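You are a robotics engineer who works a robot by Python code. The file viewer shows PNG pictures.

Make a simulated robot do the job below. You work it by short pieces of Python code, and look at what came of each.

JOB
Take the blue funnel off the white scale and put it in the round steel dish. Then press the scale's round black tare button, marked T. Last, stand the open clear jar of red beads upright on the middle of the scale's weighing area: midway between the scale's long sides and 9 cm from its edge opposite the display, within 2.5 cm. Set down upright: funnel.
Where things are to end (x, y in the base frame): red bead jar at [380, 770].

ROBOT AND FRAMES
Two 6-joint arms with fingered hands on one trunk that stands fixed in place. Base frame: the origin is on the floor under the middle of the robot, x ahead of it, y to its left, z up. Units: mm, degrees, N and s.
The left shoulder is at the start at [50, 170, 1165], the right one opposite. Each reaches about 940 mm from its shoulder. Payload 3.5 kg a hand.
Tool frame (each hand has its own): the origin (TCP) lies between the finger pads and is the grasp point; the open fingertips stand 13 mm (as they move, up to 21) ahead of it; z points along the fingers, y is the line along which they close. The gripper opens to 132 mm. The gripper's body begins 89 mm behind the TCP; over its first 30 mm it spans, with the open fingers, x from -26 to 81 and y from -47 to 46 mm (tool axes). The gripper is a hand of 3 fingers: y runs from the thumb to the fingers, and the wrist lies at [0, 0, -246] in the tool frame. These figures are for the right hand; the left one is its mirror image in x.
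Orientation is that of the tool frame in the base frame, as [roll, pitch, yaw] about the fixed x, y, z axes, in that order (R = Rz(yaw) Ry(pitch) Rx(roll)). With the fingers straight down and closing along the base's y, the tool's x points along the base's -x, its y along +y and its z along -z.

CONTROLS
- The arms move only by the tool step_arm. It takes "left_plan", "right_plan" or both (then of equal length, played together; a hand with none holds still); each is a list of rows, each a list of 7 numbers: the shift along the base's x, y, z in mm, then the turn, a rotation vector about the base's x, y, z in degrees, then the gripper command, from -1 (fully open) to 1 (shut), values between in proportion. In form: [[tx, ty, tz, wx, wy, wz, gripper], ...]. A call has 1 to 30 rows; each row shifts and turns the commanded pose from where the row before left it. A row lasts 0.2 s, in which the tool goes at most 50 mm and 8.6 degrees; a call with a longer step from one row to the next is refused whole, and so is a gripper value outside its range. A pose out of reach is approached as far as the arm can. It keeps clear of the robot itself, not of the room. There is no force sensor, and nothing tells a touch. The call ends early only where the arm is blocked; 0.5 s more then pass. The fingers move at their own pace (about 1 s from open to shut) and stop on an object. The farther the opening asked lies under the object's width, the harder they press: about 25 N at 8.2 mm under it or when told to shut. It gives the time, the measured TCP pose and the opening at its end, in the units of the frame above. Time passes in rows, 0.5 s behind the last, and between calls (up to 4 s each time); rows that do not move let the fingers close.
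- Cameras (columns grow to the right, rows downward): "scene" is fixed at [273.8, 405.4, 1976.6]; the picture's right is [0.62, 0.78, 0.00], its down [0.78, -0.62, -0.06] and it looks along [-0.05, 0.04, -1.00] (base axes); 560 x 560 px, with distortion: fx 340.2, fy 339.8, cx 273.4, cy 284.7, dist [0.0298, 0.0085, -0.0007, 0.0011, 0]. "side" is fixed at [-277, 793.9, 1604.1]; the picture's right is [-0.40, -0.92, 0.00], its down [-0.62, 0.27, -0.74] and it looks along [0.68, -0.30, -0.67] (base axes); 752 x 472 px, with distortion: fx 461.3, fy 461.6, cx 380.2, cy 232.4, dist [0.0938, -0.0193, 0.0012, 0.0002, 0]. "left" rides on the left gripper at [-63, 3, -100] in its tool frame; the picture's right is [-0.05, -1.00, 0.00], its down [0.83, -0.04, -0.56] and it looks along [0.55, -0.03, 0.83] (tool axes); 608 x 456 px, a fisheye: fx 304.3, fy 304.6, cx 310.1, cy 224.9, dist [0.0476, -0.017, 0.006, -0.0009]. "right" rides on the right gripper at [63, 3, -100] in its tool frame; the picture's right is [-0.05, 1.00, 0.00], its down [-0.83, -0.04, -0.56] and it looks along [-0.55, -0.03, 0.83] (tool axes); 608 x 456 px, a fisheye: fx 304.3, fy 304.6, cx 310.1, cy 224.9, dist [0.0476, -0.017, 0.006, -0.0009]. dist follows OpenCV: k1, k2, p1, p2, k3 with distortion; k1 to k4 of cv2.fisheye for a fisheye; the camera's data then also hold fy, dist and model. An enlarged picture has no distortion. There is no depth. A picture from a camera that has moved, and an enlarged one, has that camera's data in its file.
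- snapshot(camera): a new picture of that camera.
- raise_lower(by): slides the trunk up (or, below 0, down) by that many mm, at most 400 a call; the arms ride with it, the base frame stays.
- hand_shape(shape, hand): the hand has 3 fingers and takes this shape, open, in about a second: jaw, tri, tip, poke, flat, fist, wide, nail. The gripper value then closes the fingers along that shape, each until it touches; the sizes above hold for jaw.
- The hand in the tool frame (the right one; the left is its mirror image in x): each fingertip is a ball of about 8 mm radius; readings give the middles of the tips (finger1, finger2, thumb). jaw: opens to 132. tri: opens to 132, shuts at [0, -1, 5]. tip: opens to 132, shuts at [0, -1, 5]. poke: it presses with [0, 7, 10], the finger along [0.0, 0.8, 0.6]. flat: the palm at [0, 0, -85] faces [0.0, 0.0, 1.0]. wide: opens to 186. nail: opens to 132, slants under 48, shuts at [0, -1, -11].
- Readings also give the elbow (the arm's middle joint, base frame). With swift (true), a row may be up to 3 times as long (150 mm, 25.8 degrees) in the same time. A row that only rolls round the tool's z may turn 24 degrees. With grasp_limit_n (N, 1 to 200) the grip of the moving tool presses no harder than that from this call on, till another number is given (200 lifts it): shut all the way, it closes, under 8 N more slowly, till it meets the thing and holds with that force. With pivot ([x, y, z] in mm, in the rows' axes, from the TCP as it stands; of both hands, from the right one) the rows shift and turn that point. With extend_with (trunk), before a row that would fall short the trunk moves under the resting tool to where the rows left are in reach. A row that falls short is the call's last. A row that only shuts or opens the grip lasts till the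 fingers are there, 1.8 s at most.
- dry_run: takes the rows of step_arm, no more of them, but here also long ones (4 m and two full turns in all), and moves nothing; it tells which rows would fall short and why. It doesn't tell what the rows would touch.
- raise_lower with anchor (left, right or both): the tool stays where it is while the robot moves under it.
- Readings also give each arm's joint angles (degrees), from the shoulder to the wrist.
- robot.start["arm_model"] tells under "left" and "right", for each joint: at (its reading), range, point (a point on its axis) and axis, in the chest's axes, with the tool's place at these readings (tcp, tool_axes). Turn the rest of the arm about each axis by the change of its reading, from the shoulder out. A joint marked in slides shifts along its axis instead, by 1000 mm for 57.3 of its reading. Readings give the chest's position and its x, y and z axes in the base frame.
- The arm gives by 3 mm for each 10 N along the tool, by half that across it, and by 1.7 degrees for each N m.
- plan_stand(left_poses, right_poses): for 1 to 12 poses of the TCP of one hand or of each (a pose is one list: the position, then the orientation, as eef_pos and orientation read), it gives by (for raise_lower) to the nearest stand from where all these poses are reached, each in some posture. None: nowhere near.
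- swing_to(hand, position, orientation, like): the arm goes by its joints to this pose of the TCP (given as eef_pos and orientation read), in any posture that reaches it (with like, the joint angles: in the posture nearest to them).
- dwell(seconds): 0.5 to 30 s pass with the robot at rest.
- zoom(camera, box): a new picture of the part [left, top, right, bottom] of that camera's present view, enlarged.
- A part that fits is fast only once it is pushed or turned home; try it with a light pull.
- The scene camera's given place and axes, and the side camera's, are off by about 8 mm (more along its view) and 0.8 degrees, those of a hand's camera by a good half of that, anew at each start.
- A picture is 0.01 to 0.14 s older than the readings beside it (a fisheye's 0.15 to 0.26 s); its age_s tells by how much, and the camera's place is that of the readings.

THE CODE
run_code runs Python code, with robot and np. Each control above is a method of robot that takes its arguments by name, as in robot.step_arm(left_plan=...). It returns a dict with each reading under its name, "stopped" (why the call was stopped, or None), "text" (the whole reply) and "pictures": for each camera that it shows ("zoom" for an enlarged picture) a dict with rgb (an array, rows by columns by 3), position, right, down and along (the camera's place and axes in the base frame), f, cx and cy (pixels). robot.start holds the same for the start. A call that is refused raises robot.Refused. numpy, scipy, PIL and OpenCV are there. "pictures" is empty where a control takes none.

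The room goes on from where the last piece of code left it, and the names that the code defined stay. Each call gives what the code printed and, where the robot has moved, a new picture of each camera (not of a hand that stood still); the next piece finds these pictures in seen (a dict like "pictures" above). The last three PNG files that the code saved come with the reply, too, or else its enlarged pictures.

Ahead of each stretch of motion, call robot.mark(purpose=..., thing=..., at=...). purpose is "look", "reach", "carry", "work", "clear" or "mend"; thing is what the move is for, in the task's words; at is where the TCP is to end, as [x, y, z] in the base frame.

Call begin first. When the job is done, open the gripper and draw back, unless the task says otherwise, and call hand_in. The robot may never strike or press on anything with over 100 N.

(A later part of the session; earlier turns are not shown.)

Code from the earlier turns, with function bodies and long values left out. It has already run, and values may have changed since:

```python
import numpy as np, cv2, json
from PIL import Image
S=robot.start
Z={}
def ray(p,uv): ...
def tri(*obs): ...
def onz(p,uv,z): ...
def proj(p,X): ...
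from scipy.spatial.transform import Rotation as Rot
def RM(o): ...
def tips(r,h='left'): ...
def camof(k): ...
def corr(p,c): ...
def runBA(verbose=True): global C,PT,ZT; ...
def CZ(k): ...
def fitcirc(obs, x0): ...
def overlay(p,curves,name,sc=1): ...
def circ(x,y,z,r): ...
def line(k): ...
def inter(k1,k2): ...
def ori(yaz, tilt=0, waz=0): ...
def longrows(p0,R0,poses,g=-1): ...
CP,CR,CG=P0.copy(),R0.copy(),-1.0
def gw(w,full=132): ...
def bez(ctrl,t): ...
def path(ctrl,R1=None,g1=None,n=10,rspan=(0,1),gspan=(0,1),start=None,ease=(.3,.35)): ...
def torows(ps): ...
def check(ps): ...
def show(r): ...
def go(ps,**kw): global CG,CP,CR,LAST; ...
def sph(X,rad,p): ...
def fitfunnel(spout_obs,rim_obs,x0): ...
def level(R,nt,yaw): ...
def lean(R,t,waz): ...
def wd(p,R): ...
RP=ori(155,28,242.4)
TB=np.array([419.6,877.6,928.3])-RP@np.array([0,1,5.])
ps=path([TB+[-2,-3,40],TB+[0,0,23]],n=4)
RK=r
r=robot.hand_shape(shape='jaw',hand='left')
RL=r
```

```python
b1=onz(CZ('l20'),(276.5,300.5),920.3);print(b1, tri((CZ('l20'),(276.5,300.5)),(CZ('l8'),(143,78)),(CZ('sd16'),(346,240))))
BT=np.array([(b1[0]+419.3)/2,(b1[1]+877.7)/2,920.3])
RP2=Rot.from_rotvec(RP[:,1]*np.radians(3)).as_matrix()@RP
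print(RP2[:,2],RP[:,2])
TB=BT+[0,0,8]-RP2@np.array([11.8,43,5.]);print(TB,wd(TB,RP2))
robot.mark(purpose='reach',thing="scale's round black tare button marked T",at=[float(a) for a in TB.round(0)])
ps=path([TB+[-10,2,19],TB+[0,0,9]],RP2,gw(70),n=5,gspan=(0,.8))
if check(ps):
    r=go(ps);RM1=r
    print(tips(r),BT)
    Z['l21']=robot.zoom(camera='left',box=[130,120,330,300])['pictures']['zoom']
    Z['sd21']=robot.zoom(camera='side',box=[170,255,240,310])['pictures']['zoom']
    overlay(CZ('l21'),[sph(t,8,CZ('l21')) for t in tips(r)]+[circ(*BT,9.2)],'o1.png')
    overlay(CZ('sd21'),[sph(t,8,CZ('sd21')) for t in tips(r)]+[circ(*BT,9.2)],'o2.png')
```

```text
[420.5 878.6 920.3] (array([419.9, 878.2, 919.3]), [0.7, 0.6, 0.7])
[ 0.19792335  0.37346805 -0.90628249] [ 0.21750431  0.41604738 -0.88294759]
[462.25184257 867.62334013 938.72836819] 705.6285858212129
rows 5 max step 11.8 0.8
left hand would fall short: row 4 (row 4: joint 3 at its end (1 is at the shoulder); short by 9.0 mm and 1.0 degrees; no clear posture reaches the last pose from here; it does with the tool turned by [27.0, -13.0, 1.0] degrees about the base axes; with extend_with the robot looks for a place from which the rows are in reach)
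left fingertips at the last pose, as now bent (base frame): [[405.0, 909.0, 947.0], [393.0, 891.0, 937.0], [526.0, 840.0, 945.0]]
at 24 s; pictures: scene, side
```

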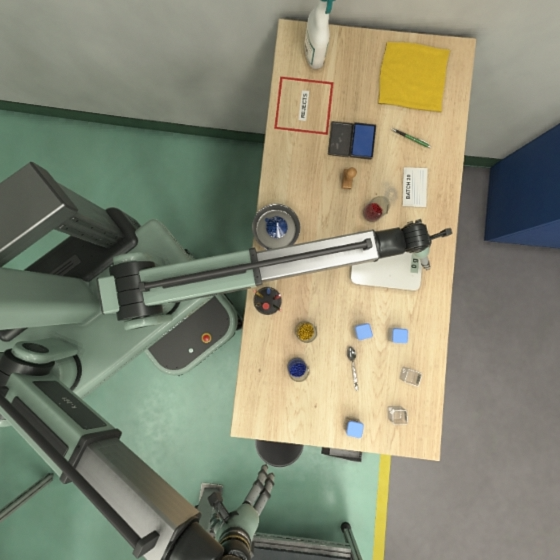

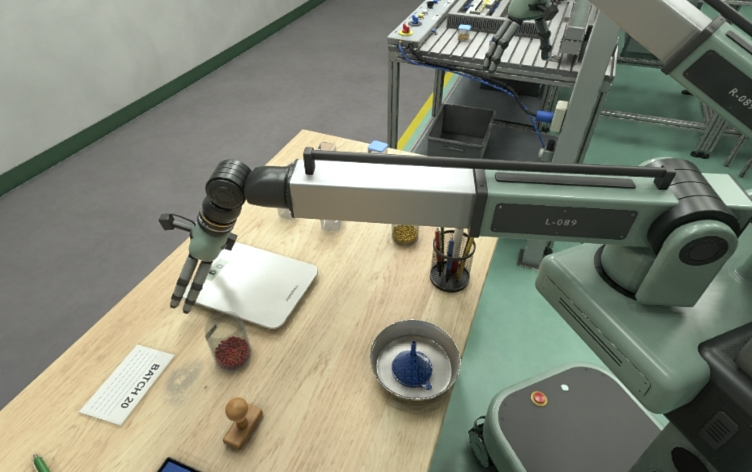

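```python
RP2=Rot.from_rotvec(RP[:,1]*np.radians(-3)).as_matrix()@RP
TB=BT+[0,0,8]-RP2@np.array([11.8,43,5.]);print(TB,wd(TB,RP2))
robot.mark(purpose='reach',thing="scale's round black tare button marked T",at=[float(a) for a in TB.round(0)])
ps=path([TB+[-10,2,19],TB+[0,0,9]],RP2,gw(70),n=5,gspan=(0,.8))
if check(ps):
    r=go(ps);RM1=r
    print(tips(r),BT)
    Z['l21']=robot.zoom(camera='left',box=[130,120,330,300])['pictures']['zoom']
    Z['sd21']=robot.zoom(camera='side',box=[170,255,240,310])['pictures']['zoom']
    overlay(CZ('l21'),[sph(t,8,CZ('l21')) for t in tips(r)]+[circ(*BT,9.2)],'o1.png')
    overlay(CZ('sd21'),[sph(t,8,CZ('sd21')) for t in tips(r)]+[circ(*BT,9.2)],'o2.png')
```

```text
[461.790368   866.68937667 939.57347248] 682.1408110014171
rows 5 max step 11.7 0.8
every row is in reach
left fingertips at the last pose, as now bent (base frame): [[405.0, 908.0, 949.0], [393.0, 891.0, 937.0], [526.0, 840.0, 946.0]]
stopped None
t 25.4
left_eef_pos [461.8, 866.5, 948.9]
left_orientation [-178.7, 30.7, -114.5]
left_gripper_width 76.3
left_shape jaw
left_fingertips [[-11.6, 43.6, 5.1], [12.5, 43.5, 5.7], [-0.2, -47.4, 3.7]]
left_joint angles [58.7, 89.7, 0.0, 15.0, -2.5, -59.0, 97.1]
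chest position [0.0, 2.1, 1164.4]
cmd [461.8 866.7 948.6] err [ 0.  -0.2  0.3] [-0.2   0.21  0.13]
[[427.66636972 896.43246452 949.58764185]
 [419.30279164 877.80636212 936.76972973]
 [505.62424199 848.18916419 946.74614166]] [419.9  878.15 920.3 ]
at 25 s; pictures: scene, left, side, o1.png, o2.png
```

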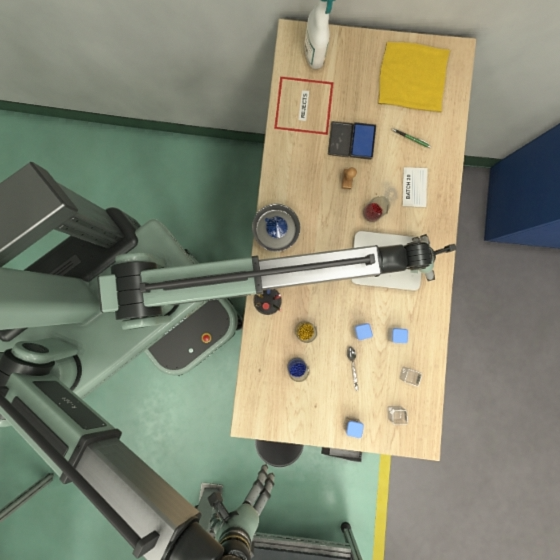

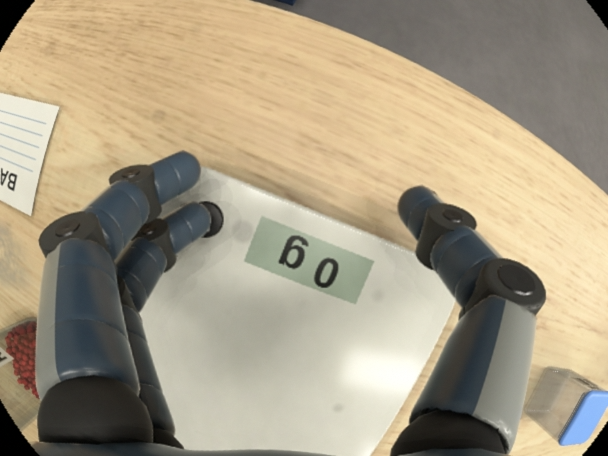

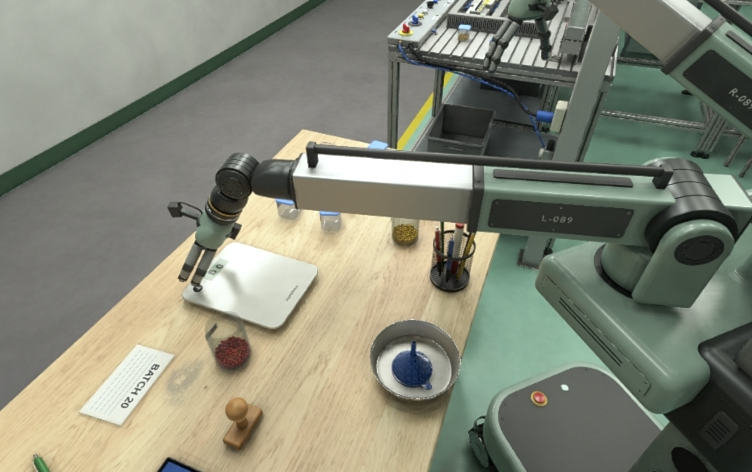

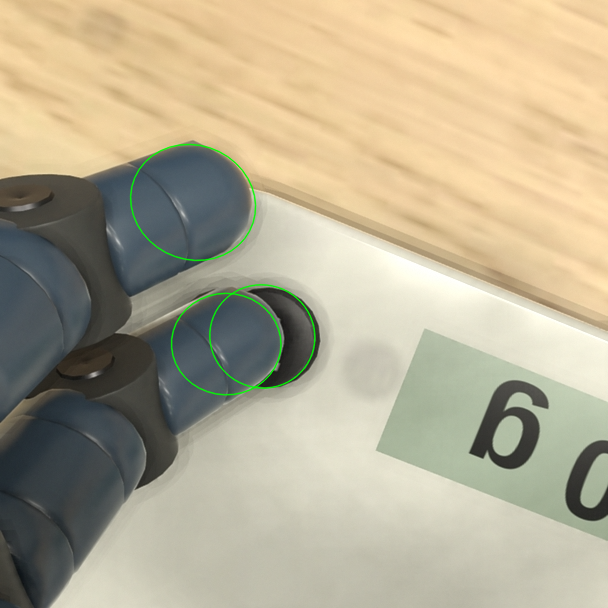

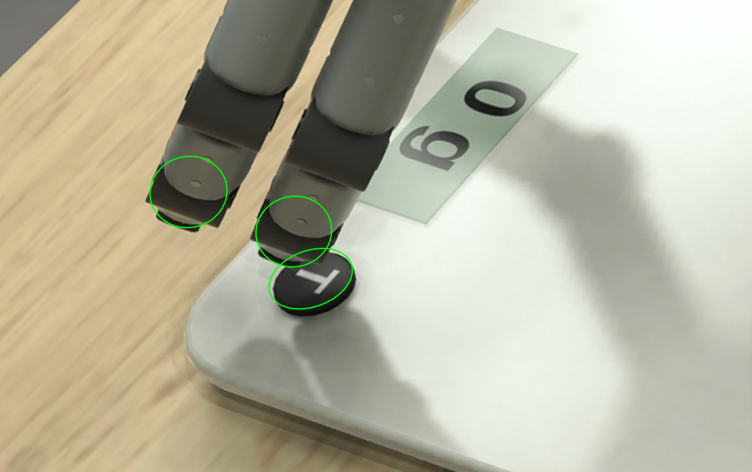

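```python
robot.mark(purpose='work',thing="scale's round black tare button marked T",at=[462,866,935])
ps=path([CP+[1.0,0,-13.5]],n=4,ease=(.2,.5))
r=go(ps);RN=r
print(tips(r),BT)
Z['l22']=robot.zoom(camera='left',box=[130,140,380,320])['pictures']['zoom']
Z['sd22']=robot.zoom(camera='side',box=[170,255,240,310])['pictures']['zoom']
```

```text
stopped None
t 26.5
left_eef_pos [460.4, 867.6, 938.5]
left_orientation [-179.0, 30.8, -114.6]
left_gripper_width 68.7
left_shape jaw
left_fingertips [[-12.1, 43.2, 5.1], [12.2, 42.4, 4.9], [0.5, -43.8, 3.0]]
left_joint angles [58.7, 88.9, 0.0, 15.1, -2.7, -58.1, 97.2]
chest position [-0.2, 1.5, 1164.5]
cmd [462.8 866.7 935.1] err [-2.4  0.9  3.4] [-0.    0.4   0.19]
[[426.78211374 897.71865379 939.66808277]
 [418.7717032  878.30929757 927.4091997 ]
 [500.56372246 849.99798792 936.32409352]] [419.9  878.15 920.3 ]
at 27 s; pictures: scene, left, side, 099_zoom.png, 100_zoom.png
```

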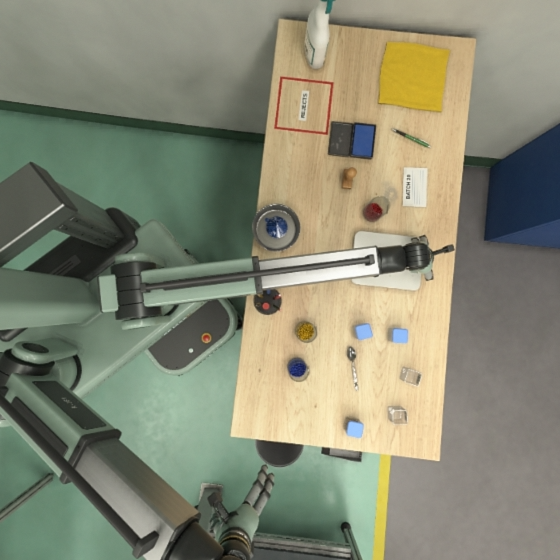

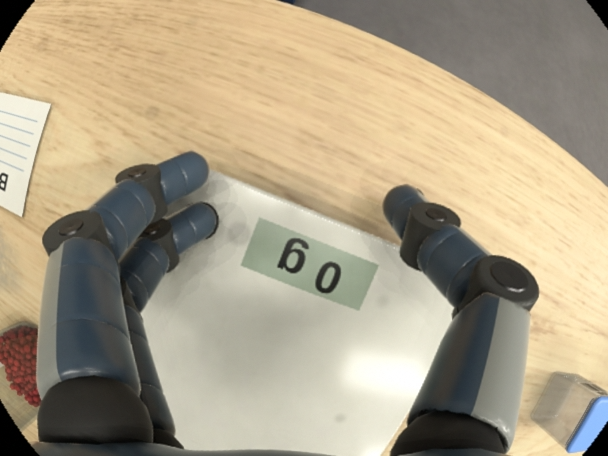

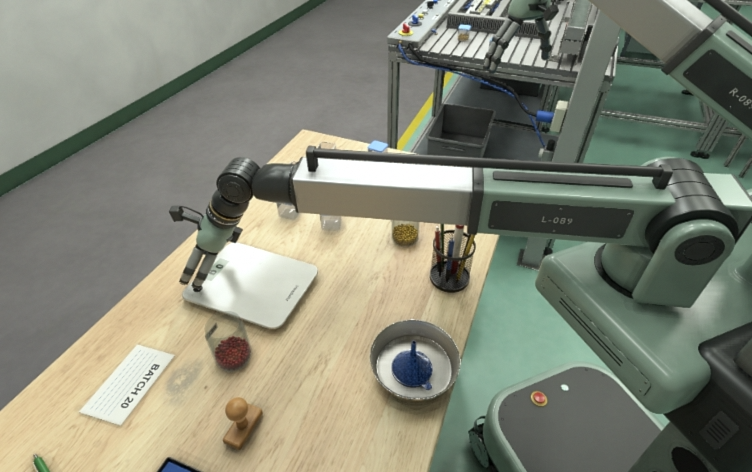

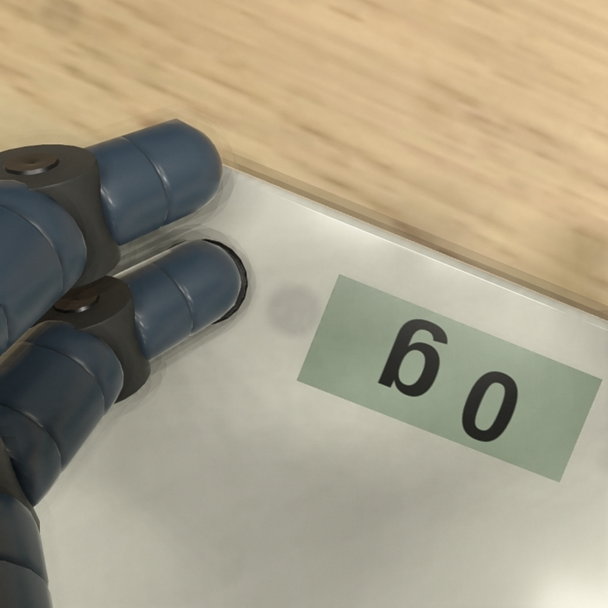

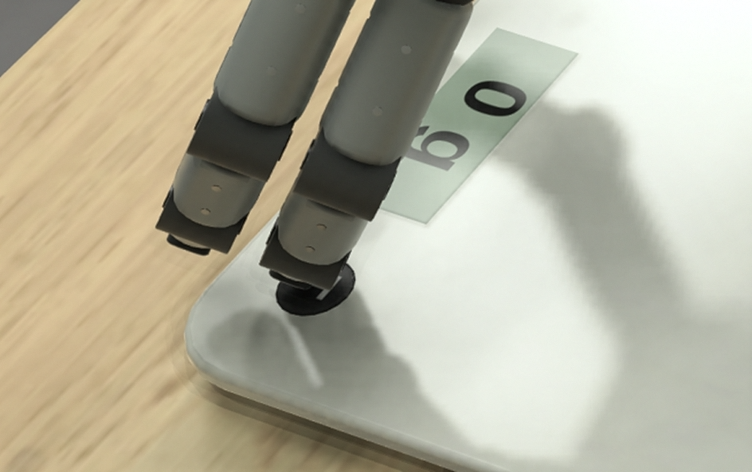

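```python
a=Z['sd21']['rgb'][235:335,255:375];b=Z['sd22']['rgb'][235:335,255:375]
im=np.hstack([a,b]).astype(float);im=255*(im/255)**0.55
im=cv2.resize(im.astype(np.uint8),None,fx=5,fy=5,interpolation=cv2.INTER_CUBIC)
for y in range(0,500,50): cv2.line(im,(0,y),(1200,y),(0,255,0),1)
Image.fromarray(im).save('o1.png')
p=CZ('sd22');print(proj(p,BT)-proj(p,BT-[0,0,1]))
```

```text
[-1.12167276 -2.8951947 ]
at 27 s; pictures: o1.png
```

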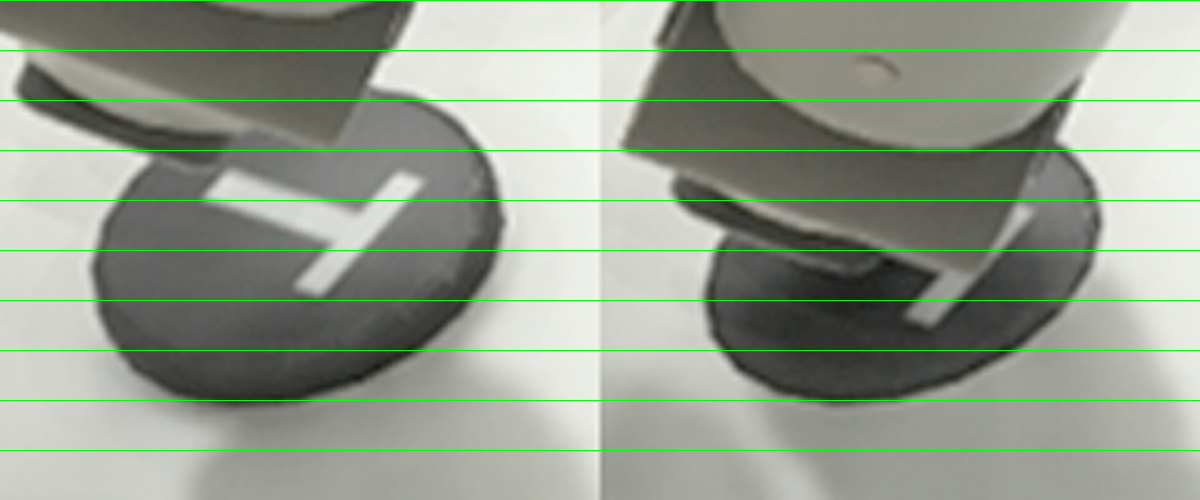

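```python
print('jar rim',fitcirc([(CZ('sc7'),[(207,235),(310,143),(425,250),(320,358),(250,333)]),(CZ('sd7'),[(270,208),(380,160),(406,95),(330,40),(240,70),(197,150)])],[250,850,990,30]))
print('jar foot',fitcirc([(CZ('sc7'),[(101,345),(130,428),(210,460)]),(CZ('sd7'),[(350,418),(440,380),(476,300),(280,392)])],[250,850,905,35]))
SCp=corr(S['pictures']['scene'],C['scene']);SDp=corr(S['pictures']['side'],C['side'])
print('stamp knob',tri((SCp,(351,172.5)),(SDp,(236.5,409))))
print('stamp base',[onz(SDp,uv,915) for uv in [(256,405),(264,412),(238,445),(222,440)]])
p=CZ('sc9')
E={'back':[(85,135),(63,385)],'top':[(130,108),(465,146)],'front':[(495,180),(473,430)],'bot':[(95,421),(435,459)]}
EP={k:[onz(p,uv,917.5) for uv in v] for k,v in E.items()}
cs=[inter('back','top'),inter('back','bot'),inter('front','bot'),inter('front','top')];print(np.round(cs,1))
mb=(cs[0]+cs[1])/2;mf=(cs[2]+cs[3])/2;ax=(mf-mb)/np.linalg.norm(mf-mb)
TG=mb+90*ax;print('len',np.linalg.norm(mf-mb),'wid',np.linalg.norm(cs[0]-cs[1]),'axis',ax,'target',TG)
```

```text
jar rim (array([248.9, 840.9, 992.4,  26.3]), array([-0.2, -0.3, -0.1, -0.1, -0.5,  0.6, -0.1,  0.4,  0.4, -0. , -0.1]))
jar foot (array([249.2, 842.4, 898.5,  28.6]), array([-1. , -0.1, -0.2,  0.1,  0.3,  0.9,  0. ]))
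stamp knob (array([113.4, 849. , 961.7]), [0.3, 0.3])
stamp base [array([135.9, 824.4, 915. ]), array([119.5, 815.4, 915. ]), array([ 85.6, 860.5, 915. ]), array([102.6, 880.7, 915. ])]
[[258.6 758.8]
 [379.2 640.2]
 [534.  794.4]
 [415.1 914.1]]
len 219.5206550253322 wid 169.12657900564446 axis [0.70890803 0.70530093] target [382.73749565 762.94024049]
at 27 s; pictures: none, as the robot has not moved
```

```python
JC=np.array([249.0,841.3])
RJr=ori(160,12,250)
GJ=np.array([*JC,954.0])-RJr@np.array([0,0.5,5]);print(GJ,wd(GJ,RJr))
ps=path([CP+[0,0,75],(440,858,1075),(300,842,1090),(GJ[0]-6,GJ[1]-3,1110),(GJ[0],GJ[1],1050),GJ-[0,0,1]],RJr,gw(100),n=16,rspan=(.08,.75),gspan=(.08,.5),ease=(.25,.4))
def clr(p,R,g):
    w=(1-g)/2*132/2+8
    T=p+np.array([[-12,w,5],[12,w,5],[0,-w,4]])@R.T
    rr=np.hypot(*(T[:,:2]-JC).T)-29;zz=T[:,2]-993
    return (np.hypot(np.maximum(rr,0),np.maximum(zz,0))-8).min()
for p,R,g in ps: print(p.round(0),round(wd(p,R)),round(clr(p,R,g)))
check(ps)
```

```text
[249.11429638 840.15212452 958.890738  ] 648.0206645548778
[463. 867. 942.] 683 139
[461. 866. 960.] 681 137
[456. 865. 986.] 684 129
[ 441.  862. 1013.] 685 113
[ 420.  859. 1036.] 683 93
[ 393.  855. 1054.] 680 75
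[ 364.  851. 1067.] 677 65
[ 334.  847. 1075.] 673 65
[ 302.  844. 1077.] 669 68
[ 272.  841. 1068.] 665 60
[ 255.  840. 1044.] 659 41
[ 250.  840. 1016.] 653 25
[249. 840. 991.] 650 22
[249. 840. 973.] 649 21
[249. 840. 962.] 648 21
[249. 840. 958.] 648 22
rows 16 max step 31.9 2.4
every row is in reach
left fingertips at the last pose, as now bent (base frame): [[212.0, 867.0, 956.0], [205.0, 845.0, 951.0], [290.0, 826.0, 955.0]]
at 27 s; pictures: scene, side
```

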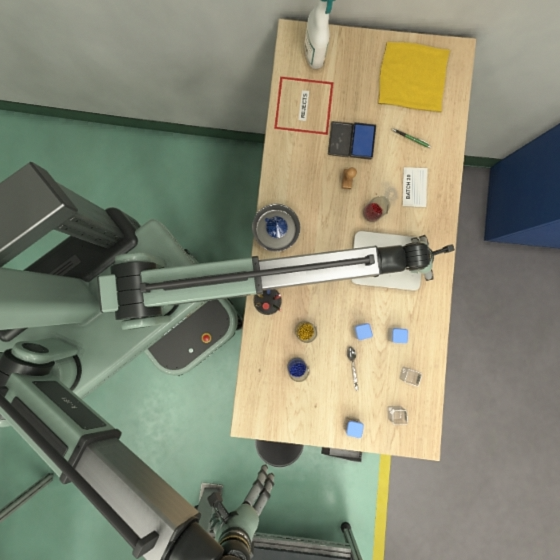

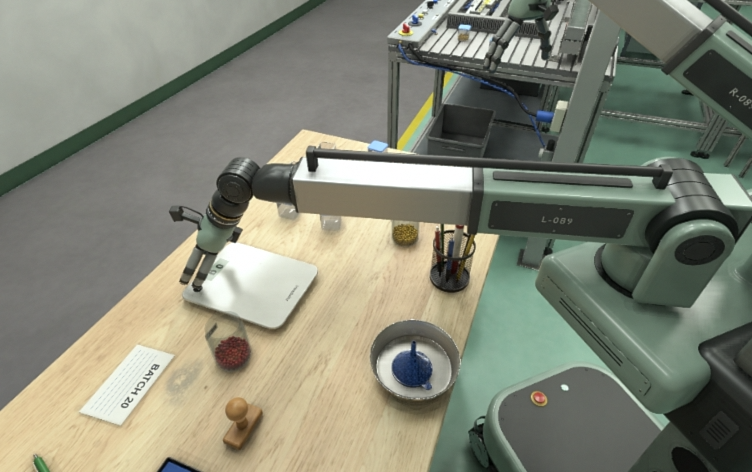

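```python
RJr=ori(160,8,250)
GJ=np.array([*JC,954.0])-RJr@np.array([0,0.5,5]);print(GJ,wd(GJ,RJr))
ps=path([CP+[0,0,60],(435,858,1050),(300,842,1065),(GJ[0]-6,GJ[1]-3,1085),(GJ[0],GJ[1],1035),GJ-[0,0,1]],RJr,gw(100),n=15,rspan=(.08,.78),gspan=(.08,.5),ease=(.25,.4))
print([(round(wd(p,R)),round(clr(p,R,g))) for p,R,g in ps])
if check(ps) and min(clr(*q) for q in ps)>18:
    robot.mark(purpose='reach',thing='open clear jar of red beads',at=[float(a) for a in GJ.round(0)])
    r=go(ps);RO=r
    Z['l23']=robot.zoom(camera='left',box=[140,60,470,360])['pictures']['zoom']
    Z['sd23']=robot.zoom(camera='side',box=[165,260,295,385])['pictures']['zoom']
    for k,n in [('l23','o1.png'),('sd23','o2.png')]:
        overlay(CZ(k),[sph(t,8,CZ(k)) for t in tips(r)]+[circ(*JC,992.4,26.3),circ(*JC,901,28.8)],n)
```

```text
[249.23184629 840.47509025 958.95134034] 665.3799997231946
[(682, 139), (681, 136), (683, 124), (683, 101), (682, 76), (680, 54), (679, 43), (678, 45), (676, 46), (676, 37), (671, 24), (668, 22), (666, 21), (666, 21), (665, 22)]
rows 15 max step 30.8 2.9
every row is in reach
left fingertips at the last pose, as now bent (base frame): [[212.0, 867.0, 956.0], [205.0, 844.0, 952.0], [290.0, 826.0, 955.0]]
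stopped None
t 30.0
left_eef_pos [248.2, 842.0, 958.0]
left_orientation [-180.0, 7.9, -110.0]
left_gripper_width 98.6
left_shape jaw
left_fingertips [[-11.7, 58.0, 5.2], [11.0, 57.3, 5.8], [0.3, -57.5, 5.4]]
left_joint angles [73.7, 93.3, 0.0, 14.1, 0.5, -85.3, 86.4]
chest position [-0.2, 2.1, 1164.4]
cmd [249.2 840.5 958. ] err [-1.   1.5  0. ] [-0.09  0.03  0.  ]
at 30 s; pictures: scene, left, side, o1.png, o2.png
```

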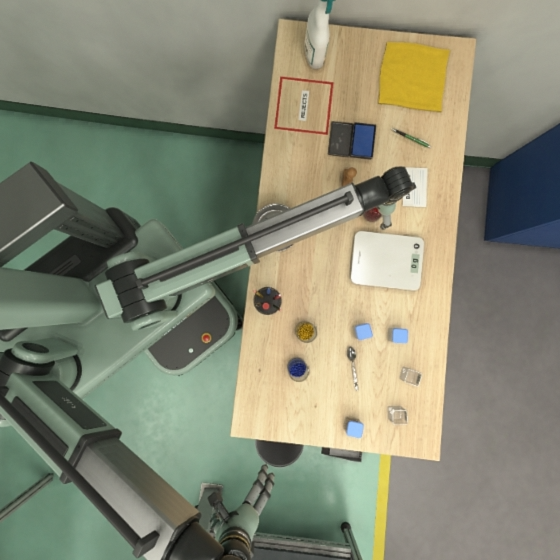

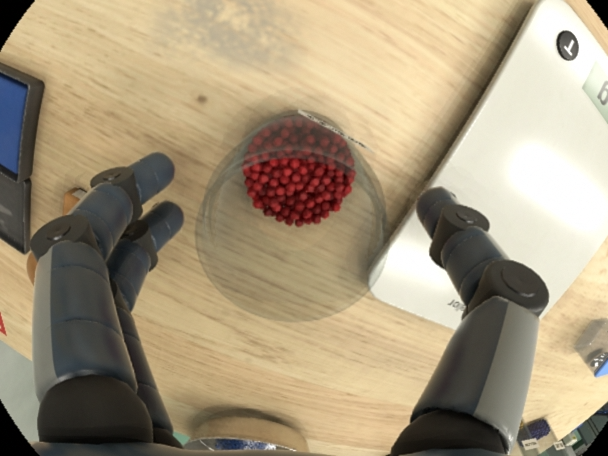

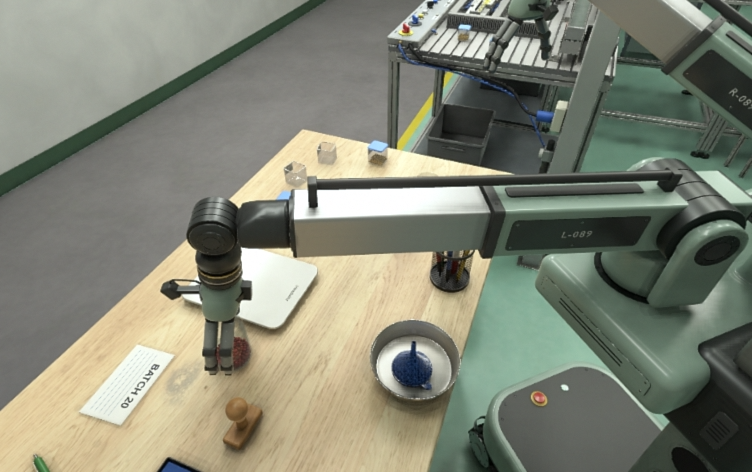

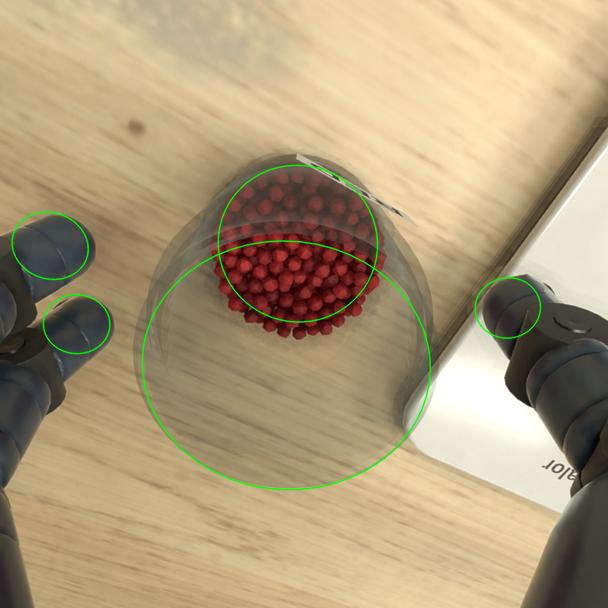

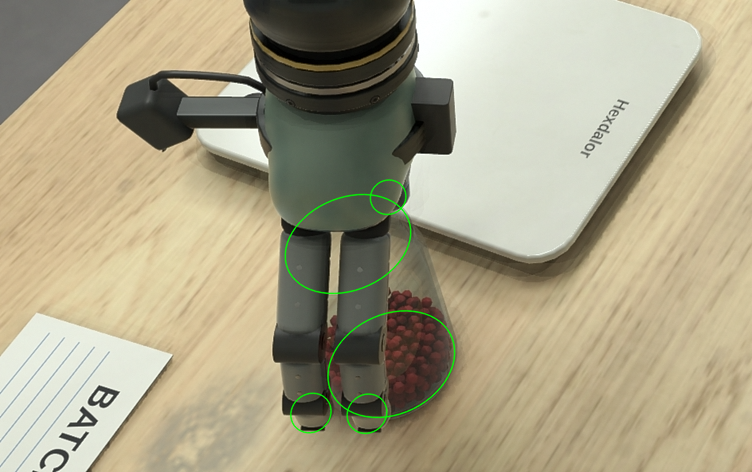

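```python
r=go([(CP.copy(),CR.copy(),1.0)],grasp_limit_n=12);RQ=r
Z['l24']=robot.zoom(camera='left',box=[140,60,470,360])['pictures']['zoom']
Z['sd24']=robot.zoom(camera='side',box=[165,260,295,385])['pictures']['zoom']
Z['sc24']=robot.zoom(camera='scene',box=[340,220,435,300])['pictures']['zoom']
```

```text
stopped None
t 33.9
left_eef_pos [249.4, 841.0, 957.1]
left_orientation [-180.0, 7.9, -110.0]
left_gripper_width 48.2
left_shape jaw
left_fingertips [[-12.1, 16.9, 5.8], [12.5, 18.8, 5.7], [-0.1, -53.3, 3.9]]
left_joint angles [73.6, 93.4, 0.0, 14.1, 0.4, -85.3, 86.5]
chest position [-0.2, 2.1, 1164.4]
cmd [249.2 840.5 958. ] err [ 0.2  0.5 -0.9] [-0.09  0.03  0.  ]
at 34 s; pictures: scene, left, side, 110_zoom.png, 111_zoom.png, 112_zoom.png
```

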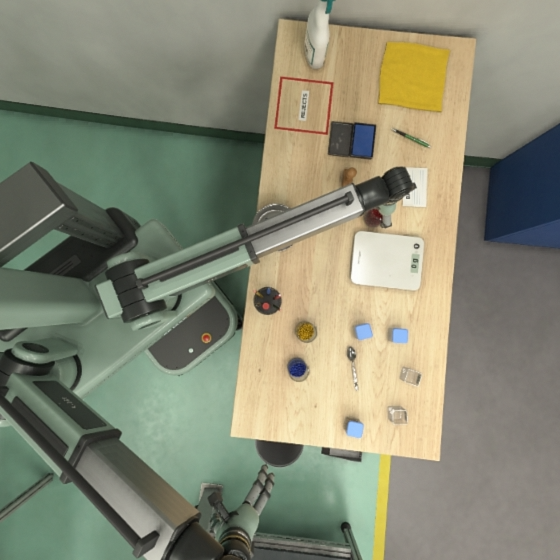

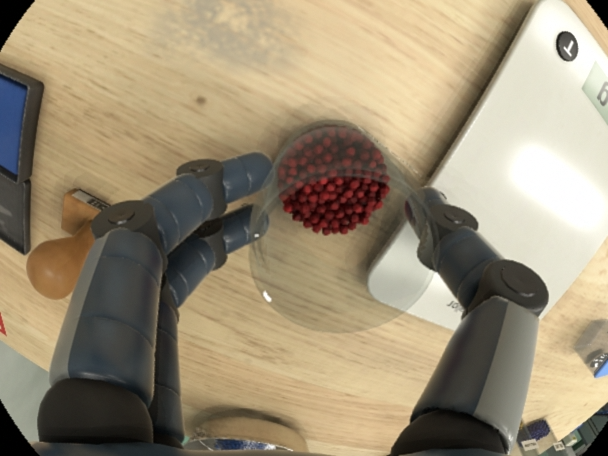

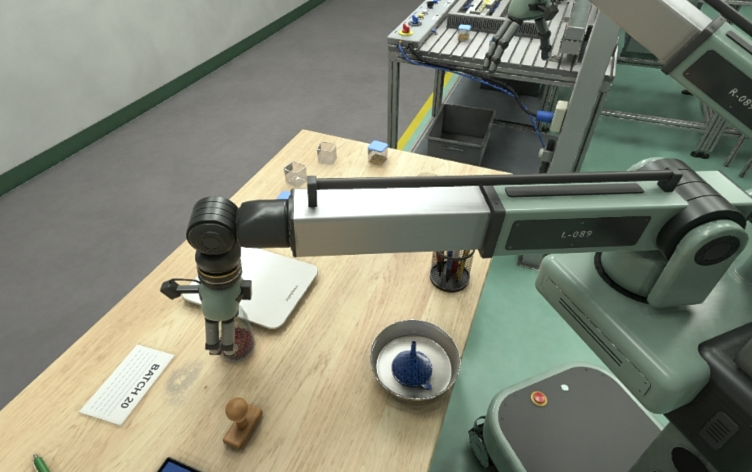

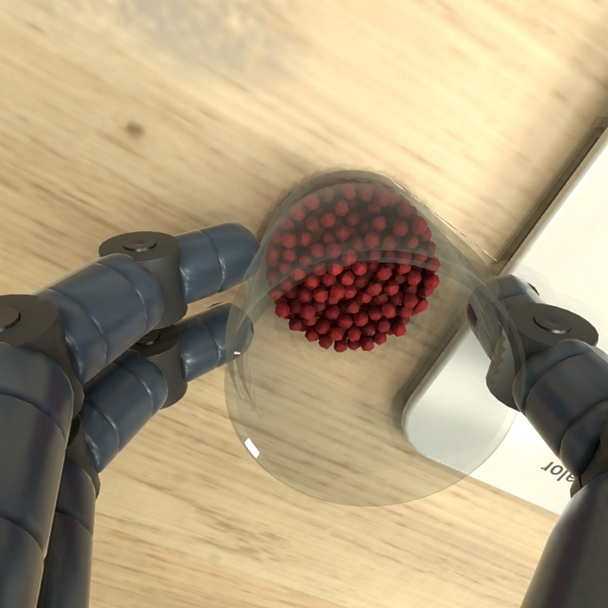

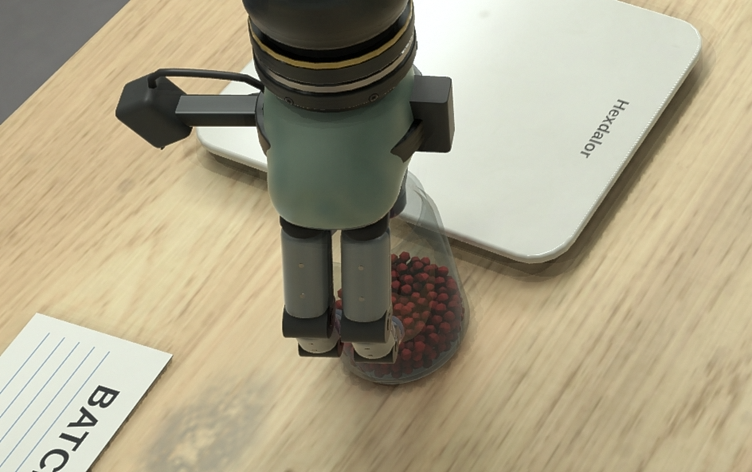

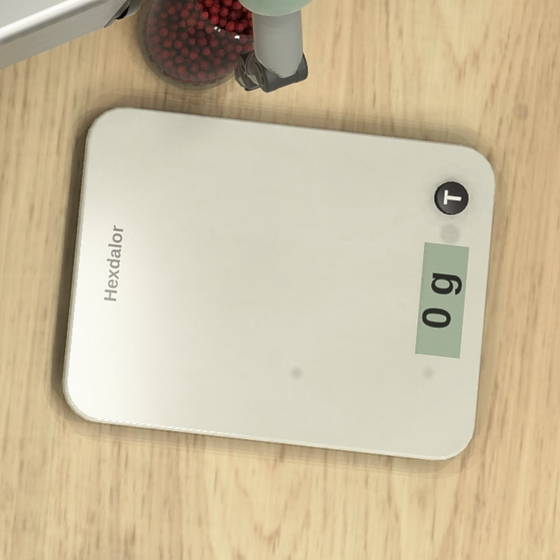

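```python
def cyl_curves(c,n):
    n=np.array(n,float);n/=np.linalg.norm(n);a=np.cross(n,[1,0,0]);a/=np.linalg.norm(a);b=np.cross(n,a);t=np.linspace(0,2*np.pi,60)
    ring=lambda h,r:np.array(c)+h*n+r*(np.outer(np.cos(t),a)+np.outer(np.sin(t),b))
    return [ring(0,28.5),ring(91.5,27)]
print('rim',fitcirc([(CZ('l24'),[(226,380),(370,505),(521,385),(370,257),(265,465),(480,462)])],[266,835,992,27]))
print('rim at 992',[onz(CZ('l24'),uv,992.4) for uv in [(226,380),(521,385),(370,505),(370,257)]])
print('rim before',[onz(CZ('l23'),uv,992.4) for uv in [(137,365),(434,365),(286,490),(286,234)]])
print('foot',fitcirc([(CZ('sd24'),[(343,355),(395,384),(450,355),(467,320)]),(CZ('sc24'),[(138,35),(190,88),(160,76)])],[266,835,901,28.5]))
Rm=RM(RQ['left_orientation']);jc=np.array(RQ['left_eef_pos'])+Rm@[0,-17,5];print(jc)
for k,n in [('l24','o1.png'),('sd24','o2.png'),('sc24','o3.png')]:
    overlay(CZ(k),[sph(t,8,CZ(k)) for t in tips(RQ)]+cyl_curves([jc[0],jc[1],901],[0,0,1]),n)
```

```text
rim (array([ 268.1,  883.5, 1067.4,    0. ]), array([ 0.,  0., -0., -0., -0.,  0.]))
rim at 992 [array([239.2, 844.4, 992.4]), array([292.7, 826.2, 992.4]), array([257.3, 804.8, 992.4]), array([271.2, 859.4, 992.4])]
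rim before [array([224.4, 852.8, 992.4]), array([275.6, 836.5, 992.4]), array([240.3, 816.2, 992.4]), array([257.6, 867.2, 992.4])]
foot (array([264.7, 832.5, 901.2,  29.2]), array([-0.3,  0.5, -0.7,  0.3,  0.2,  0.2, -0.3]))
[265.60981857 835.83143569 952.14745268]
at 34 s; pictures: o1.png, o2.png, o3.png
```

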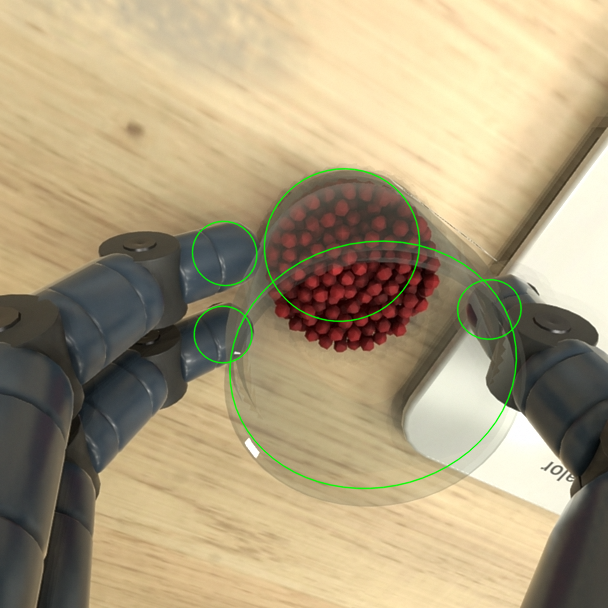

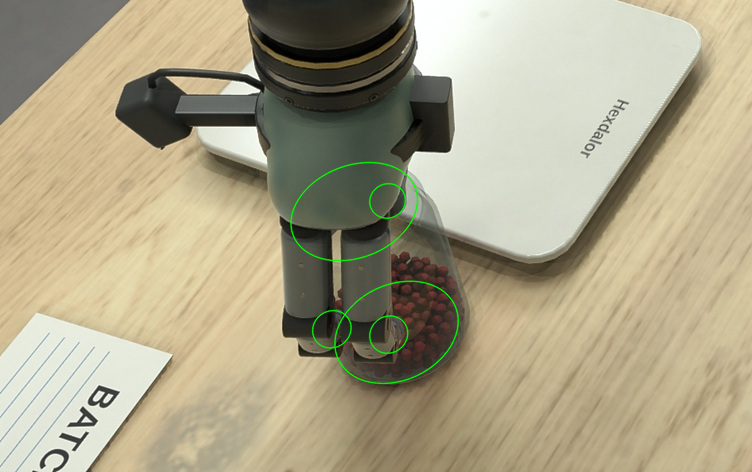

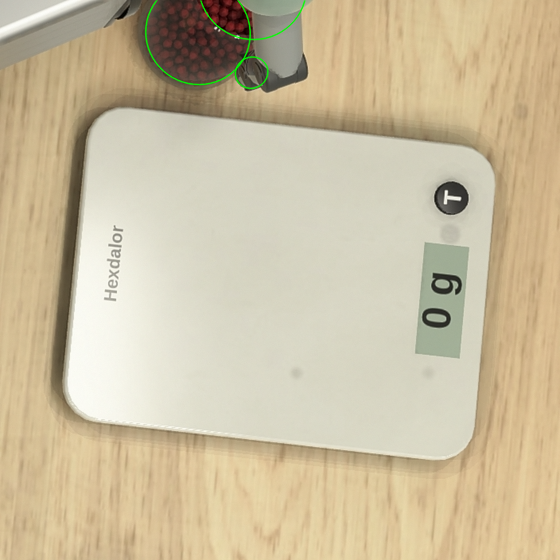

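```python
JB=np.array([264.5,832.4,901.0]);GRIP=CP.copy()
TGT=np.array([382.0,765.5,918.0])
robot.mark(purpose='carry',thing='open clear jar of red beads',at=[float(a) for a in (GRIP+TGT-JB).round(0)])
ps=path([CP+[0,0,25],CP+[9,-5,42]],n=5)
r=go(ps);RR=r
Z['l25']=robot.zoom(camera='left',box=[140,60,470,360])['pictures']['zoom']
Z['sd25']=robot.zoom(camera='side',box=[165,260,295,385])['pictures']['zoom']
jb=JB+np.array(r['left_eef_pos'])-RQ['left_eef_pos']
for k,n in [('l25','o1.png'),('sd25','o2.png')]:
    overlay(CZ(k),cyl_curves(jb,[0,0,1]),n)
```

```text
stopped None
t 35.5
left_eef_pos [258.1, 835.1, 1002.2]
left_orientation [-180.0, 7.9, -110.0]
left_gripper_width 48.2
left_shape jaw
left_fingertips [[-12.1, 16.9, 5.8], [12.5, 18.8, 5.7], [-0.1, -53.3, 3.9]]
left_joint angles [72.7, 97.1, 0.0, 14.1, 0.3, -89.0, 87.4]
chest position [-0.2, 2.1, 1164.4]
cmd [ 258.2  835.5 1000. ] err [-0.1 -0.4  2.2] [-0.09  0.03  0.  ]
at 35 s; pictures: scene, left, side, o1.png, o2.png
```

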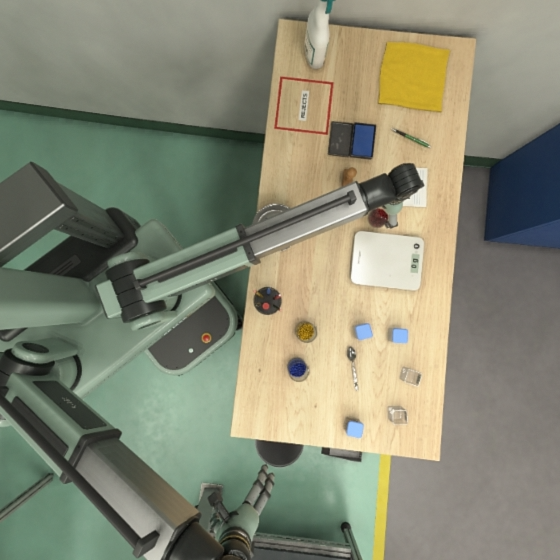

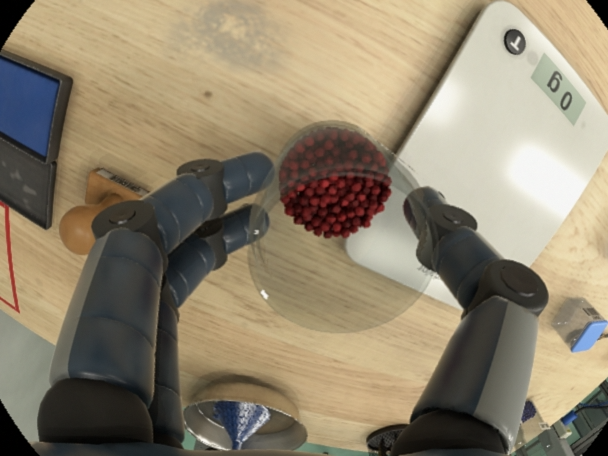

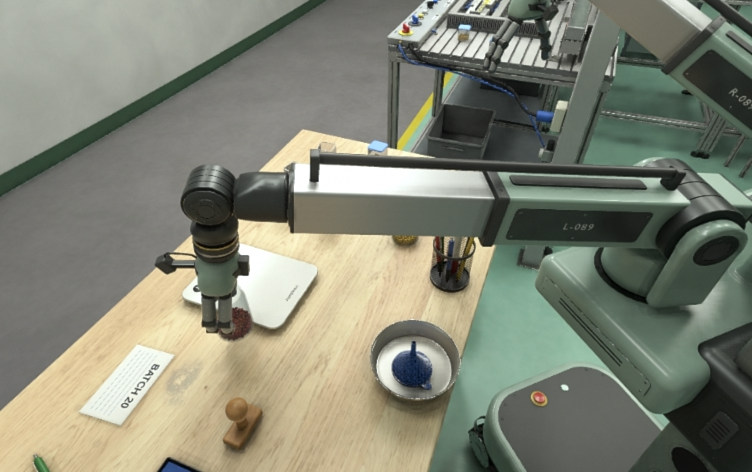

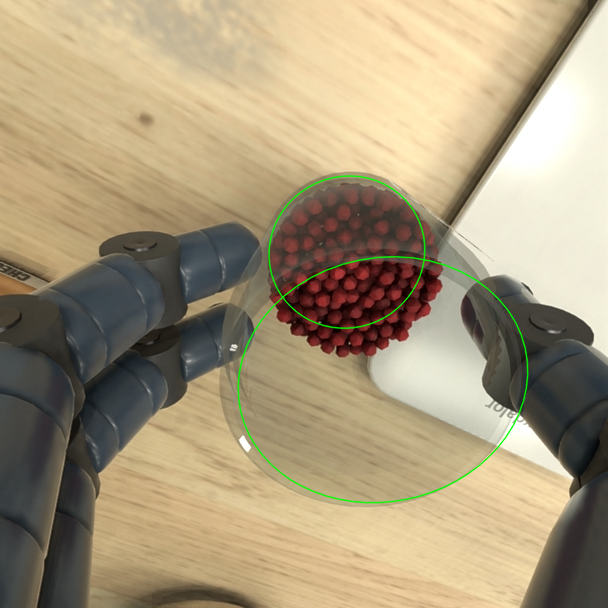

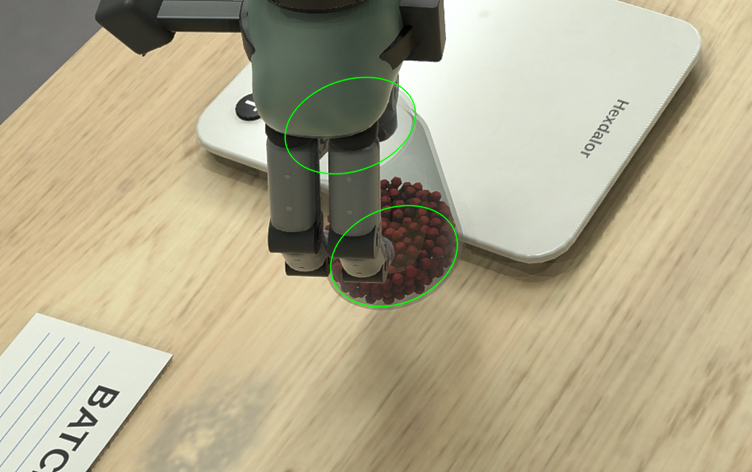

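```python
PL=GRIP+TGT-JB+[0,0,-1.5];print(PL)
ps=path([CP+[40,-22,10],PL+[0,0,45],PL+[0,0,30],PL],n=12,ease=(.25,.55))
print([(p+JB-GRIP).round(0).tolist() for p,R,g in ps])
if check(ps):
    r=go(ps);RS=r
    Z['l26']=robot.zoom(camera='left',box=[140,0,520,360])['pictures']['zoom']
    Z['sd26']=robot.zoom(camera='side',box=[175,215,325,335])['pictures']['zoom']
```

```text
[366.73184629 773.57509025 973.45134034]
[[278.0, 825.0, 944.0], [288.0, 819.0, 946.0], [303.0, 811.0, 949.0], [318.0, 803.0, 951.0], [333.0, 794.0, 952.0], [348.0, 785.0, 953.0], [363.0, 777.0, 951.0], [375.0, 770.0, 945.0], [381.0, 766.0, 934.0], [382.0, 766.0, 925.0], [382.0, 766.0, 919.0], [382.0, 766.0, 916.0]]
rows 12 max step 17.5 0.0
every row is in reach
left fingertips at the last pose, as now bent (base frame): [[354.0, 791.0, 970.0], [344.0, 770.0, 967.0], [416.0, 756.0, 970.0]]
stopped None
t 38.2
left_eef_pos [366.1, 772.7, 976.0]
left_orientation [-180.0, 7.9, -110.0]
left_gripper_width 48.8
left_shape jaw
left_fingertips [[-12.0, 15.4, 5.2], [11.4, 19.8, 4.2], [-0.1, -53.3, 3.9]]
left_joint angles [61.9, 94.9, 0.0, 13.1, -1.2, -86.9, 98.2]
chest position [-0.2, 1.6, 1164.5]
cmd [366.7 773.6 973.5] err [-0.6 -0.9  2.5] [-0.09  0.03  0.  ]
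at 38 s; pictures: scene, left, side, 120_zoom.png, 121_zoom.png
```

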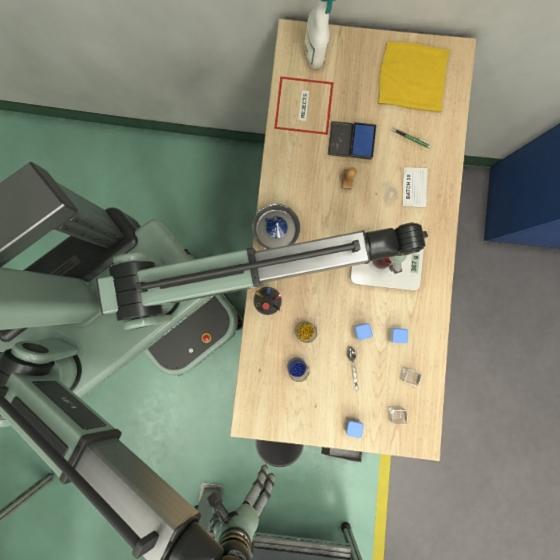

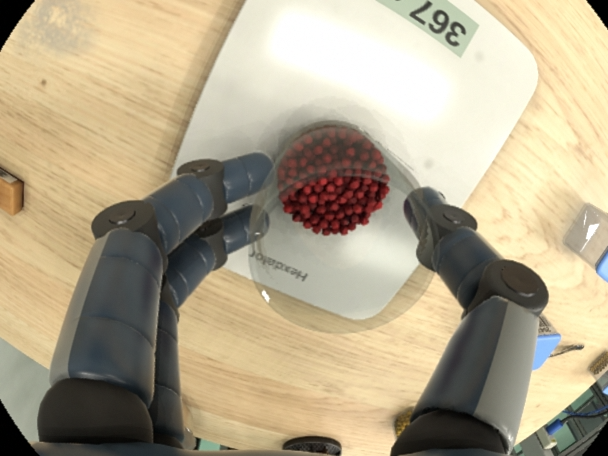

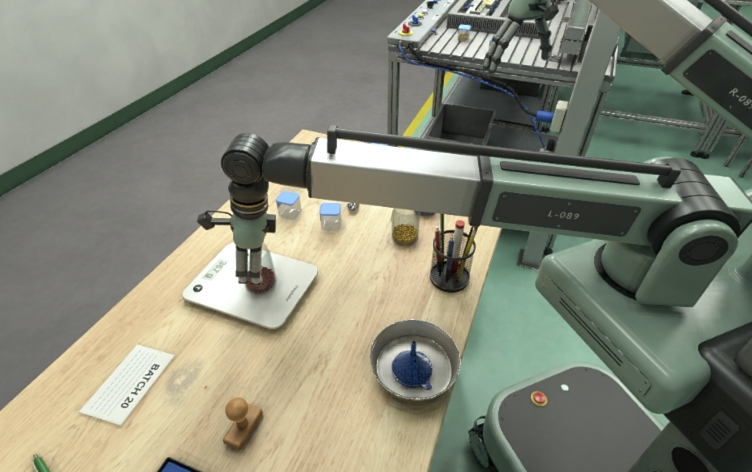

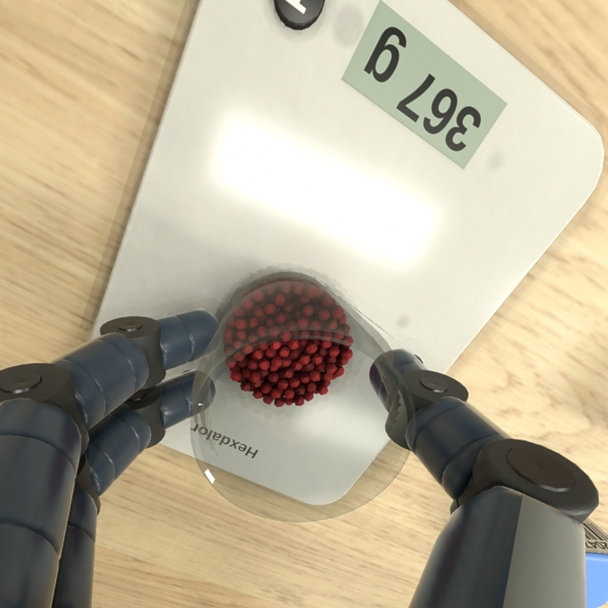

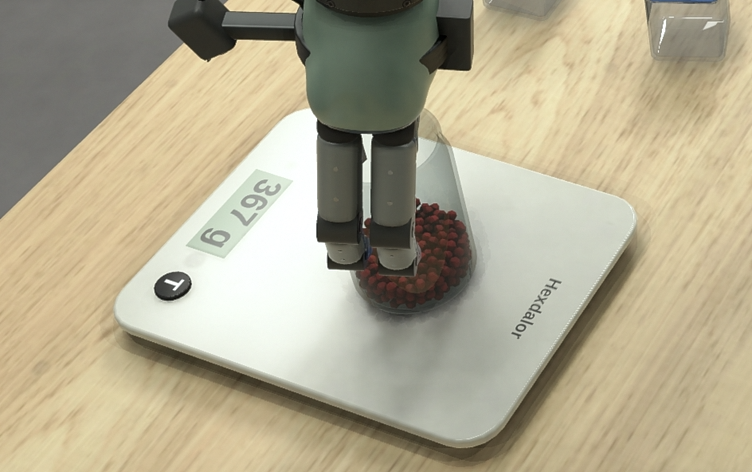

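```python
robot.mark(purpose='clear',thing='open clear jar of red beads',at=[360,700,1110])
r=go([(CP.copy(),CR.copy(),-1.0)]);RT=r
Z['l27']=robot.zoom(camera='left',box=[140,0,520,360])['pictures']['zoom']
Z['sd27']=robot.zoom(camera='side',box=[175,215,325,335])['pictures']['zoom']
```

```text
stopped None
t 39.6
left_eef_pos [365.1, 772.0, 973.5]
left_orientation [-180.0, 7.9, -110.0]
left_gripper_width 131.7
left_shape jaw
left_fingertips [[-11.2, 73.2, 5.4], [11.9, 73.0, 5.1], [-0.1, -75.8, 2.9]]
left_joint angles [61.9, 94.8, 0.0, 13.1, -1.2, -86.9, 98.1]
chest position [-0.1, 2.0, 1164.4]
cmd [366.7 773.6 973.5] err [-1.6 -1.6  0. ] [-0.09  0.03  0.  ]
at 40 s; pictures: scene, left, side, 124_zoom.png, 125_zoom.png
```

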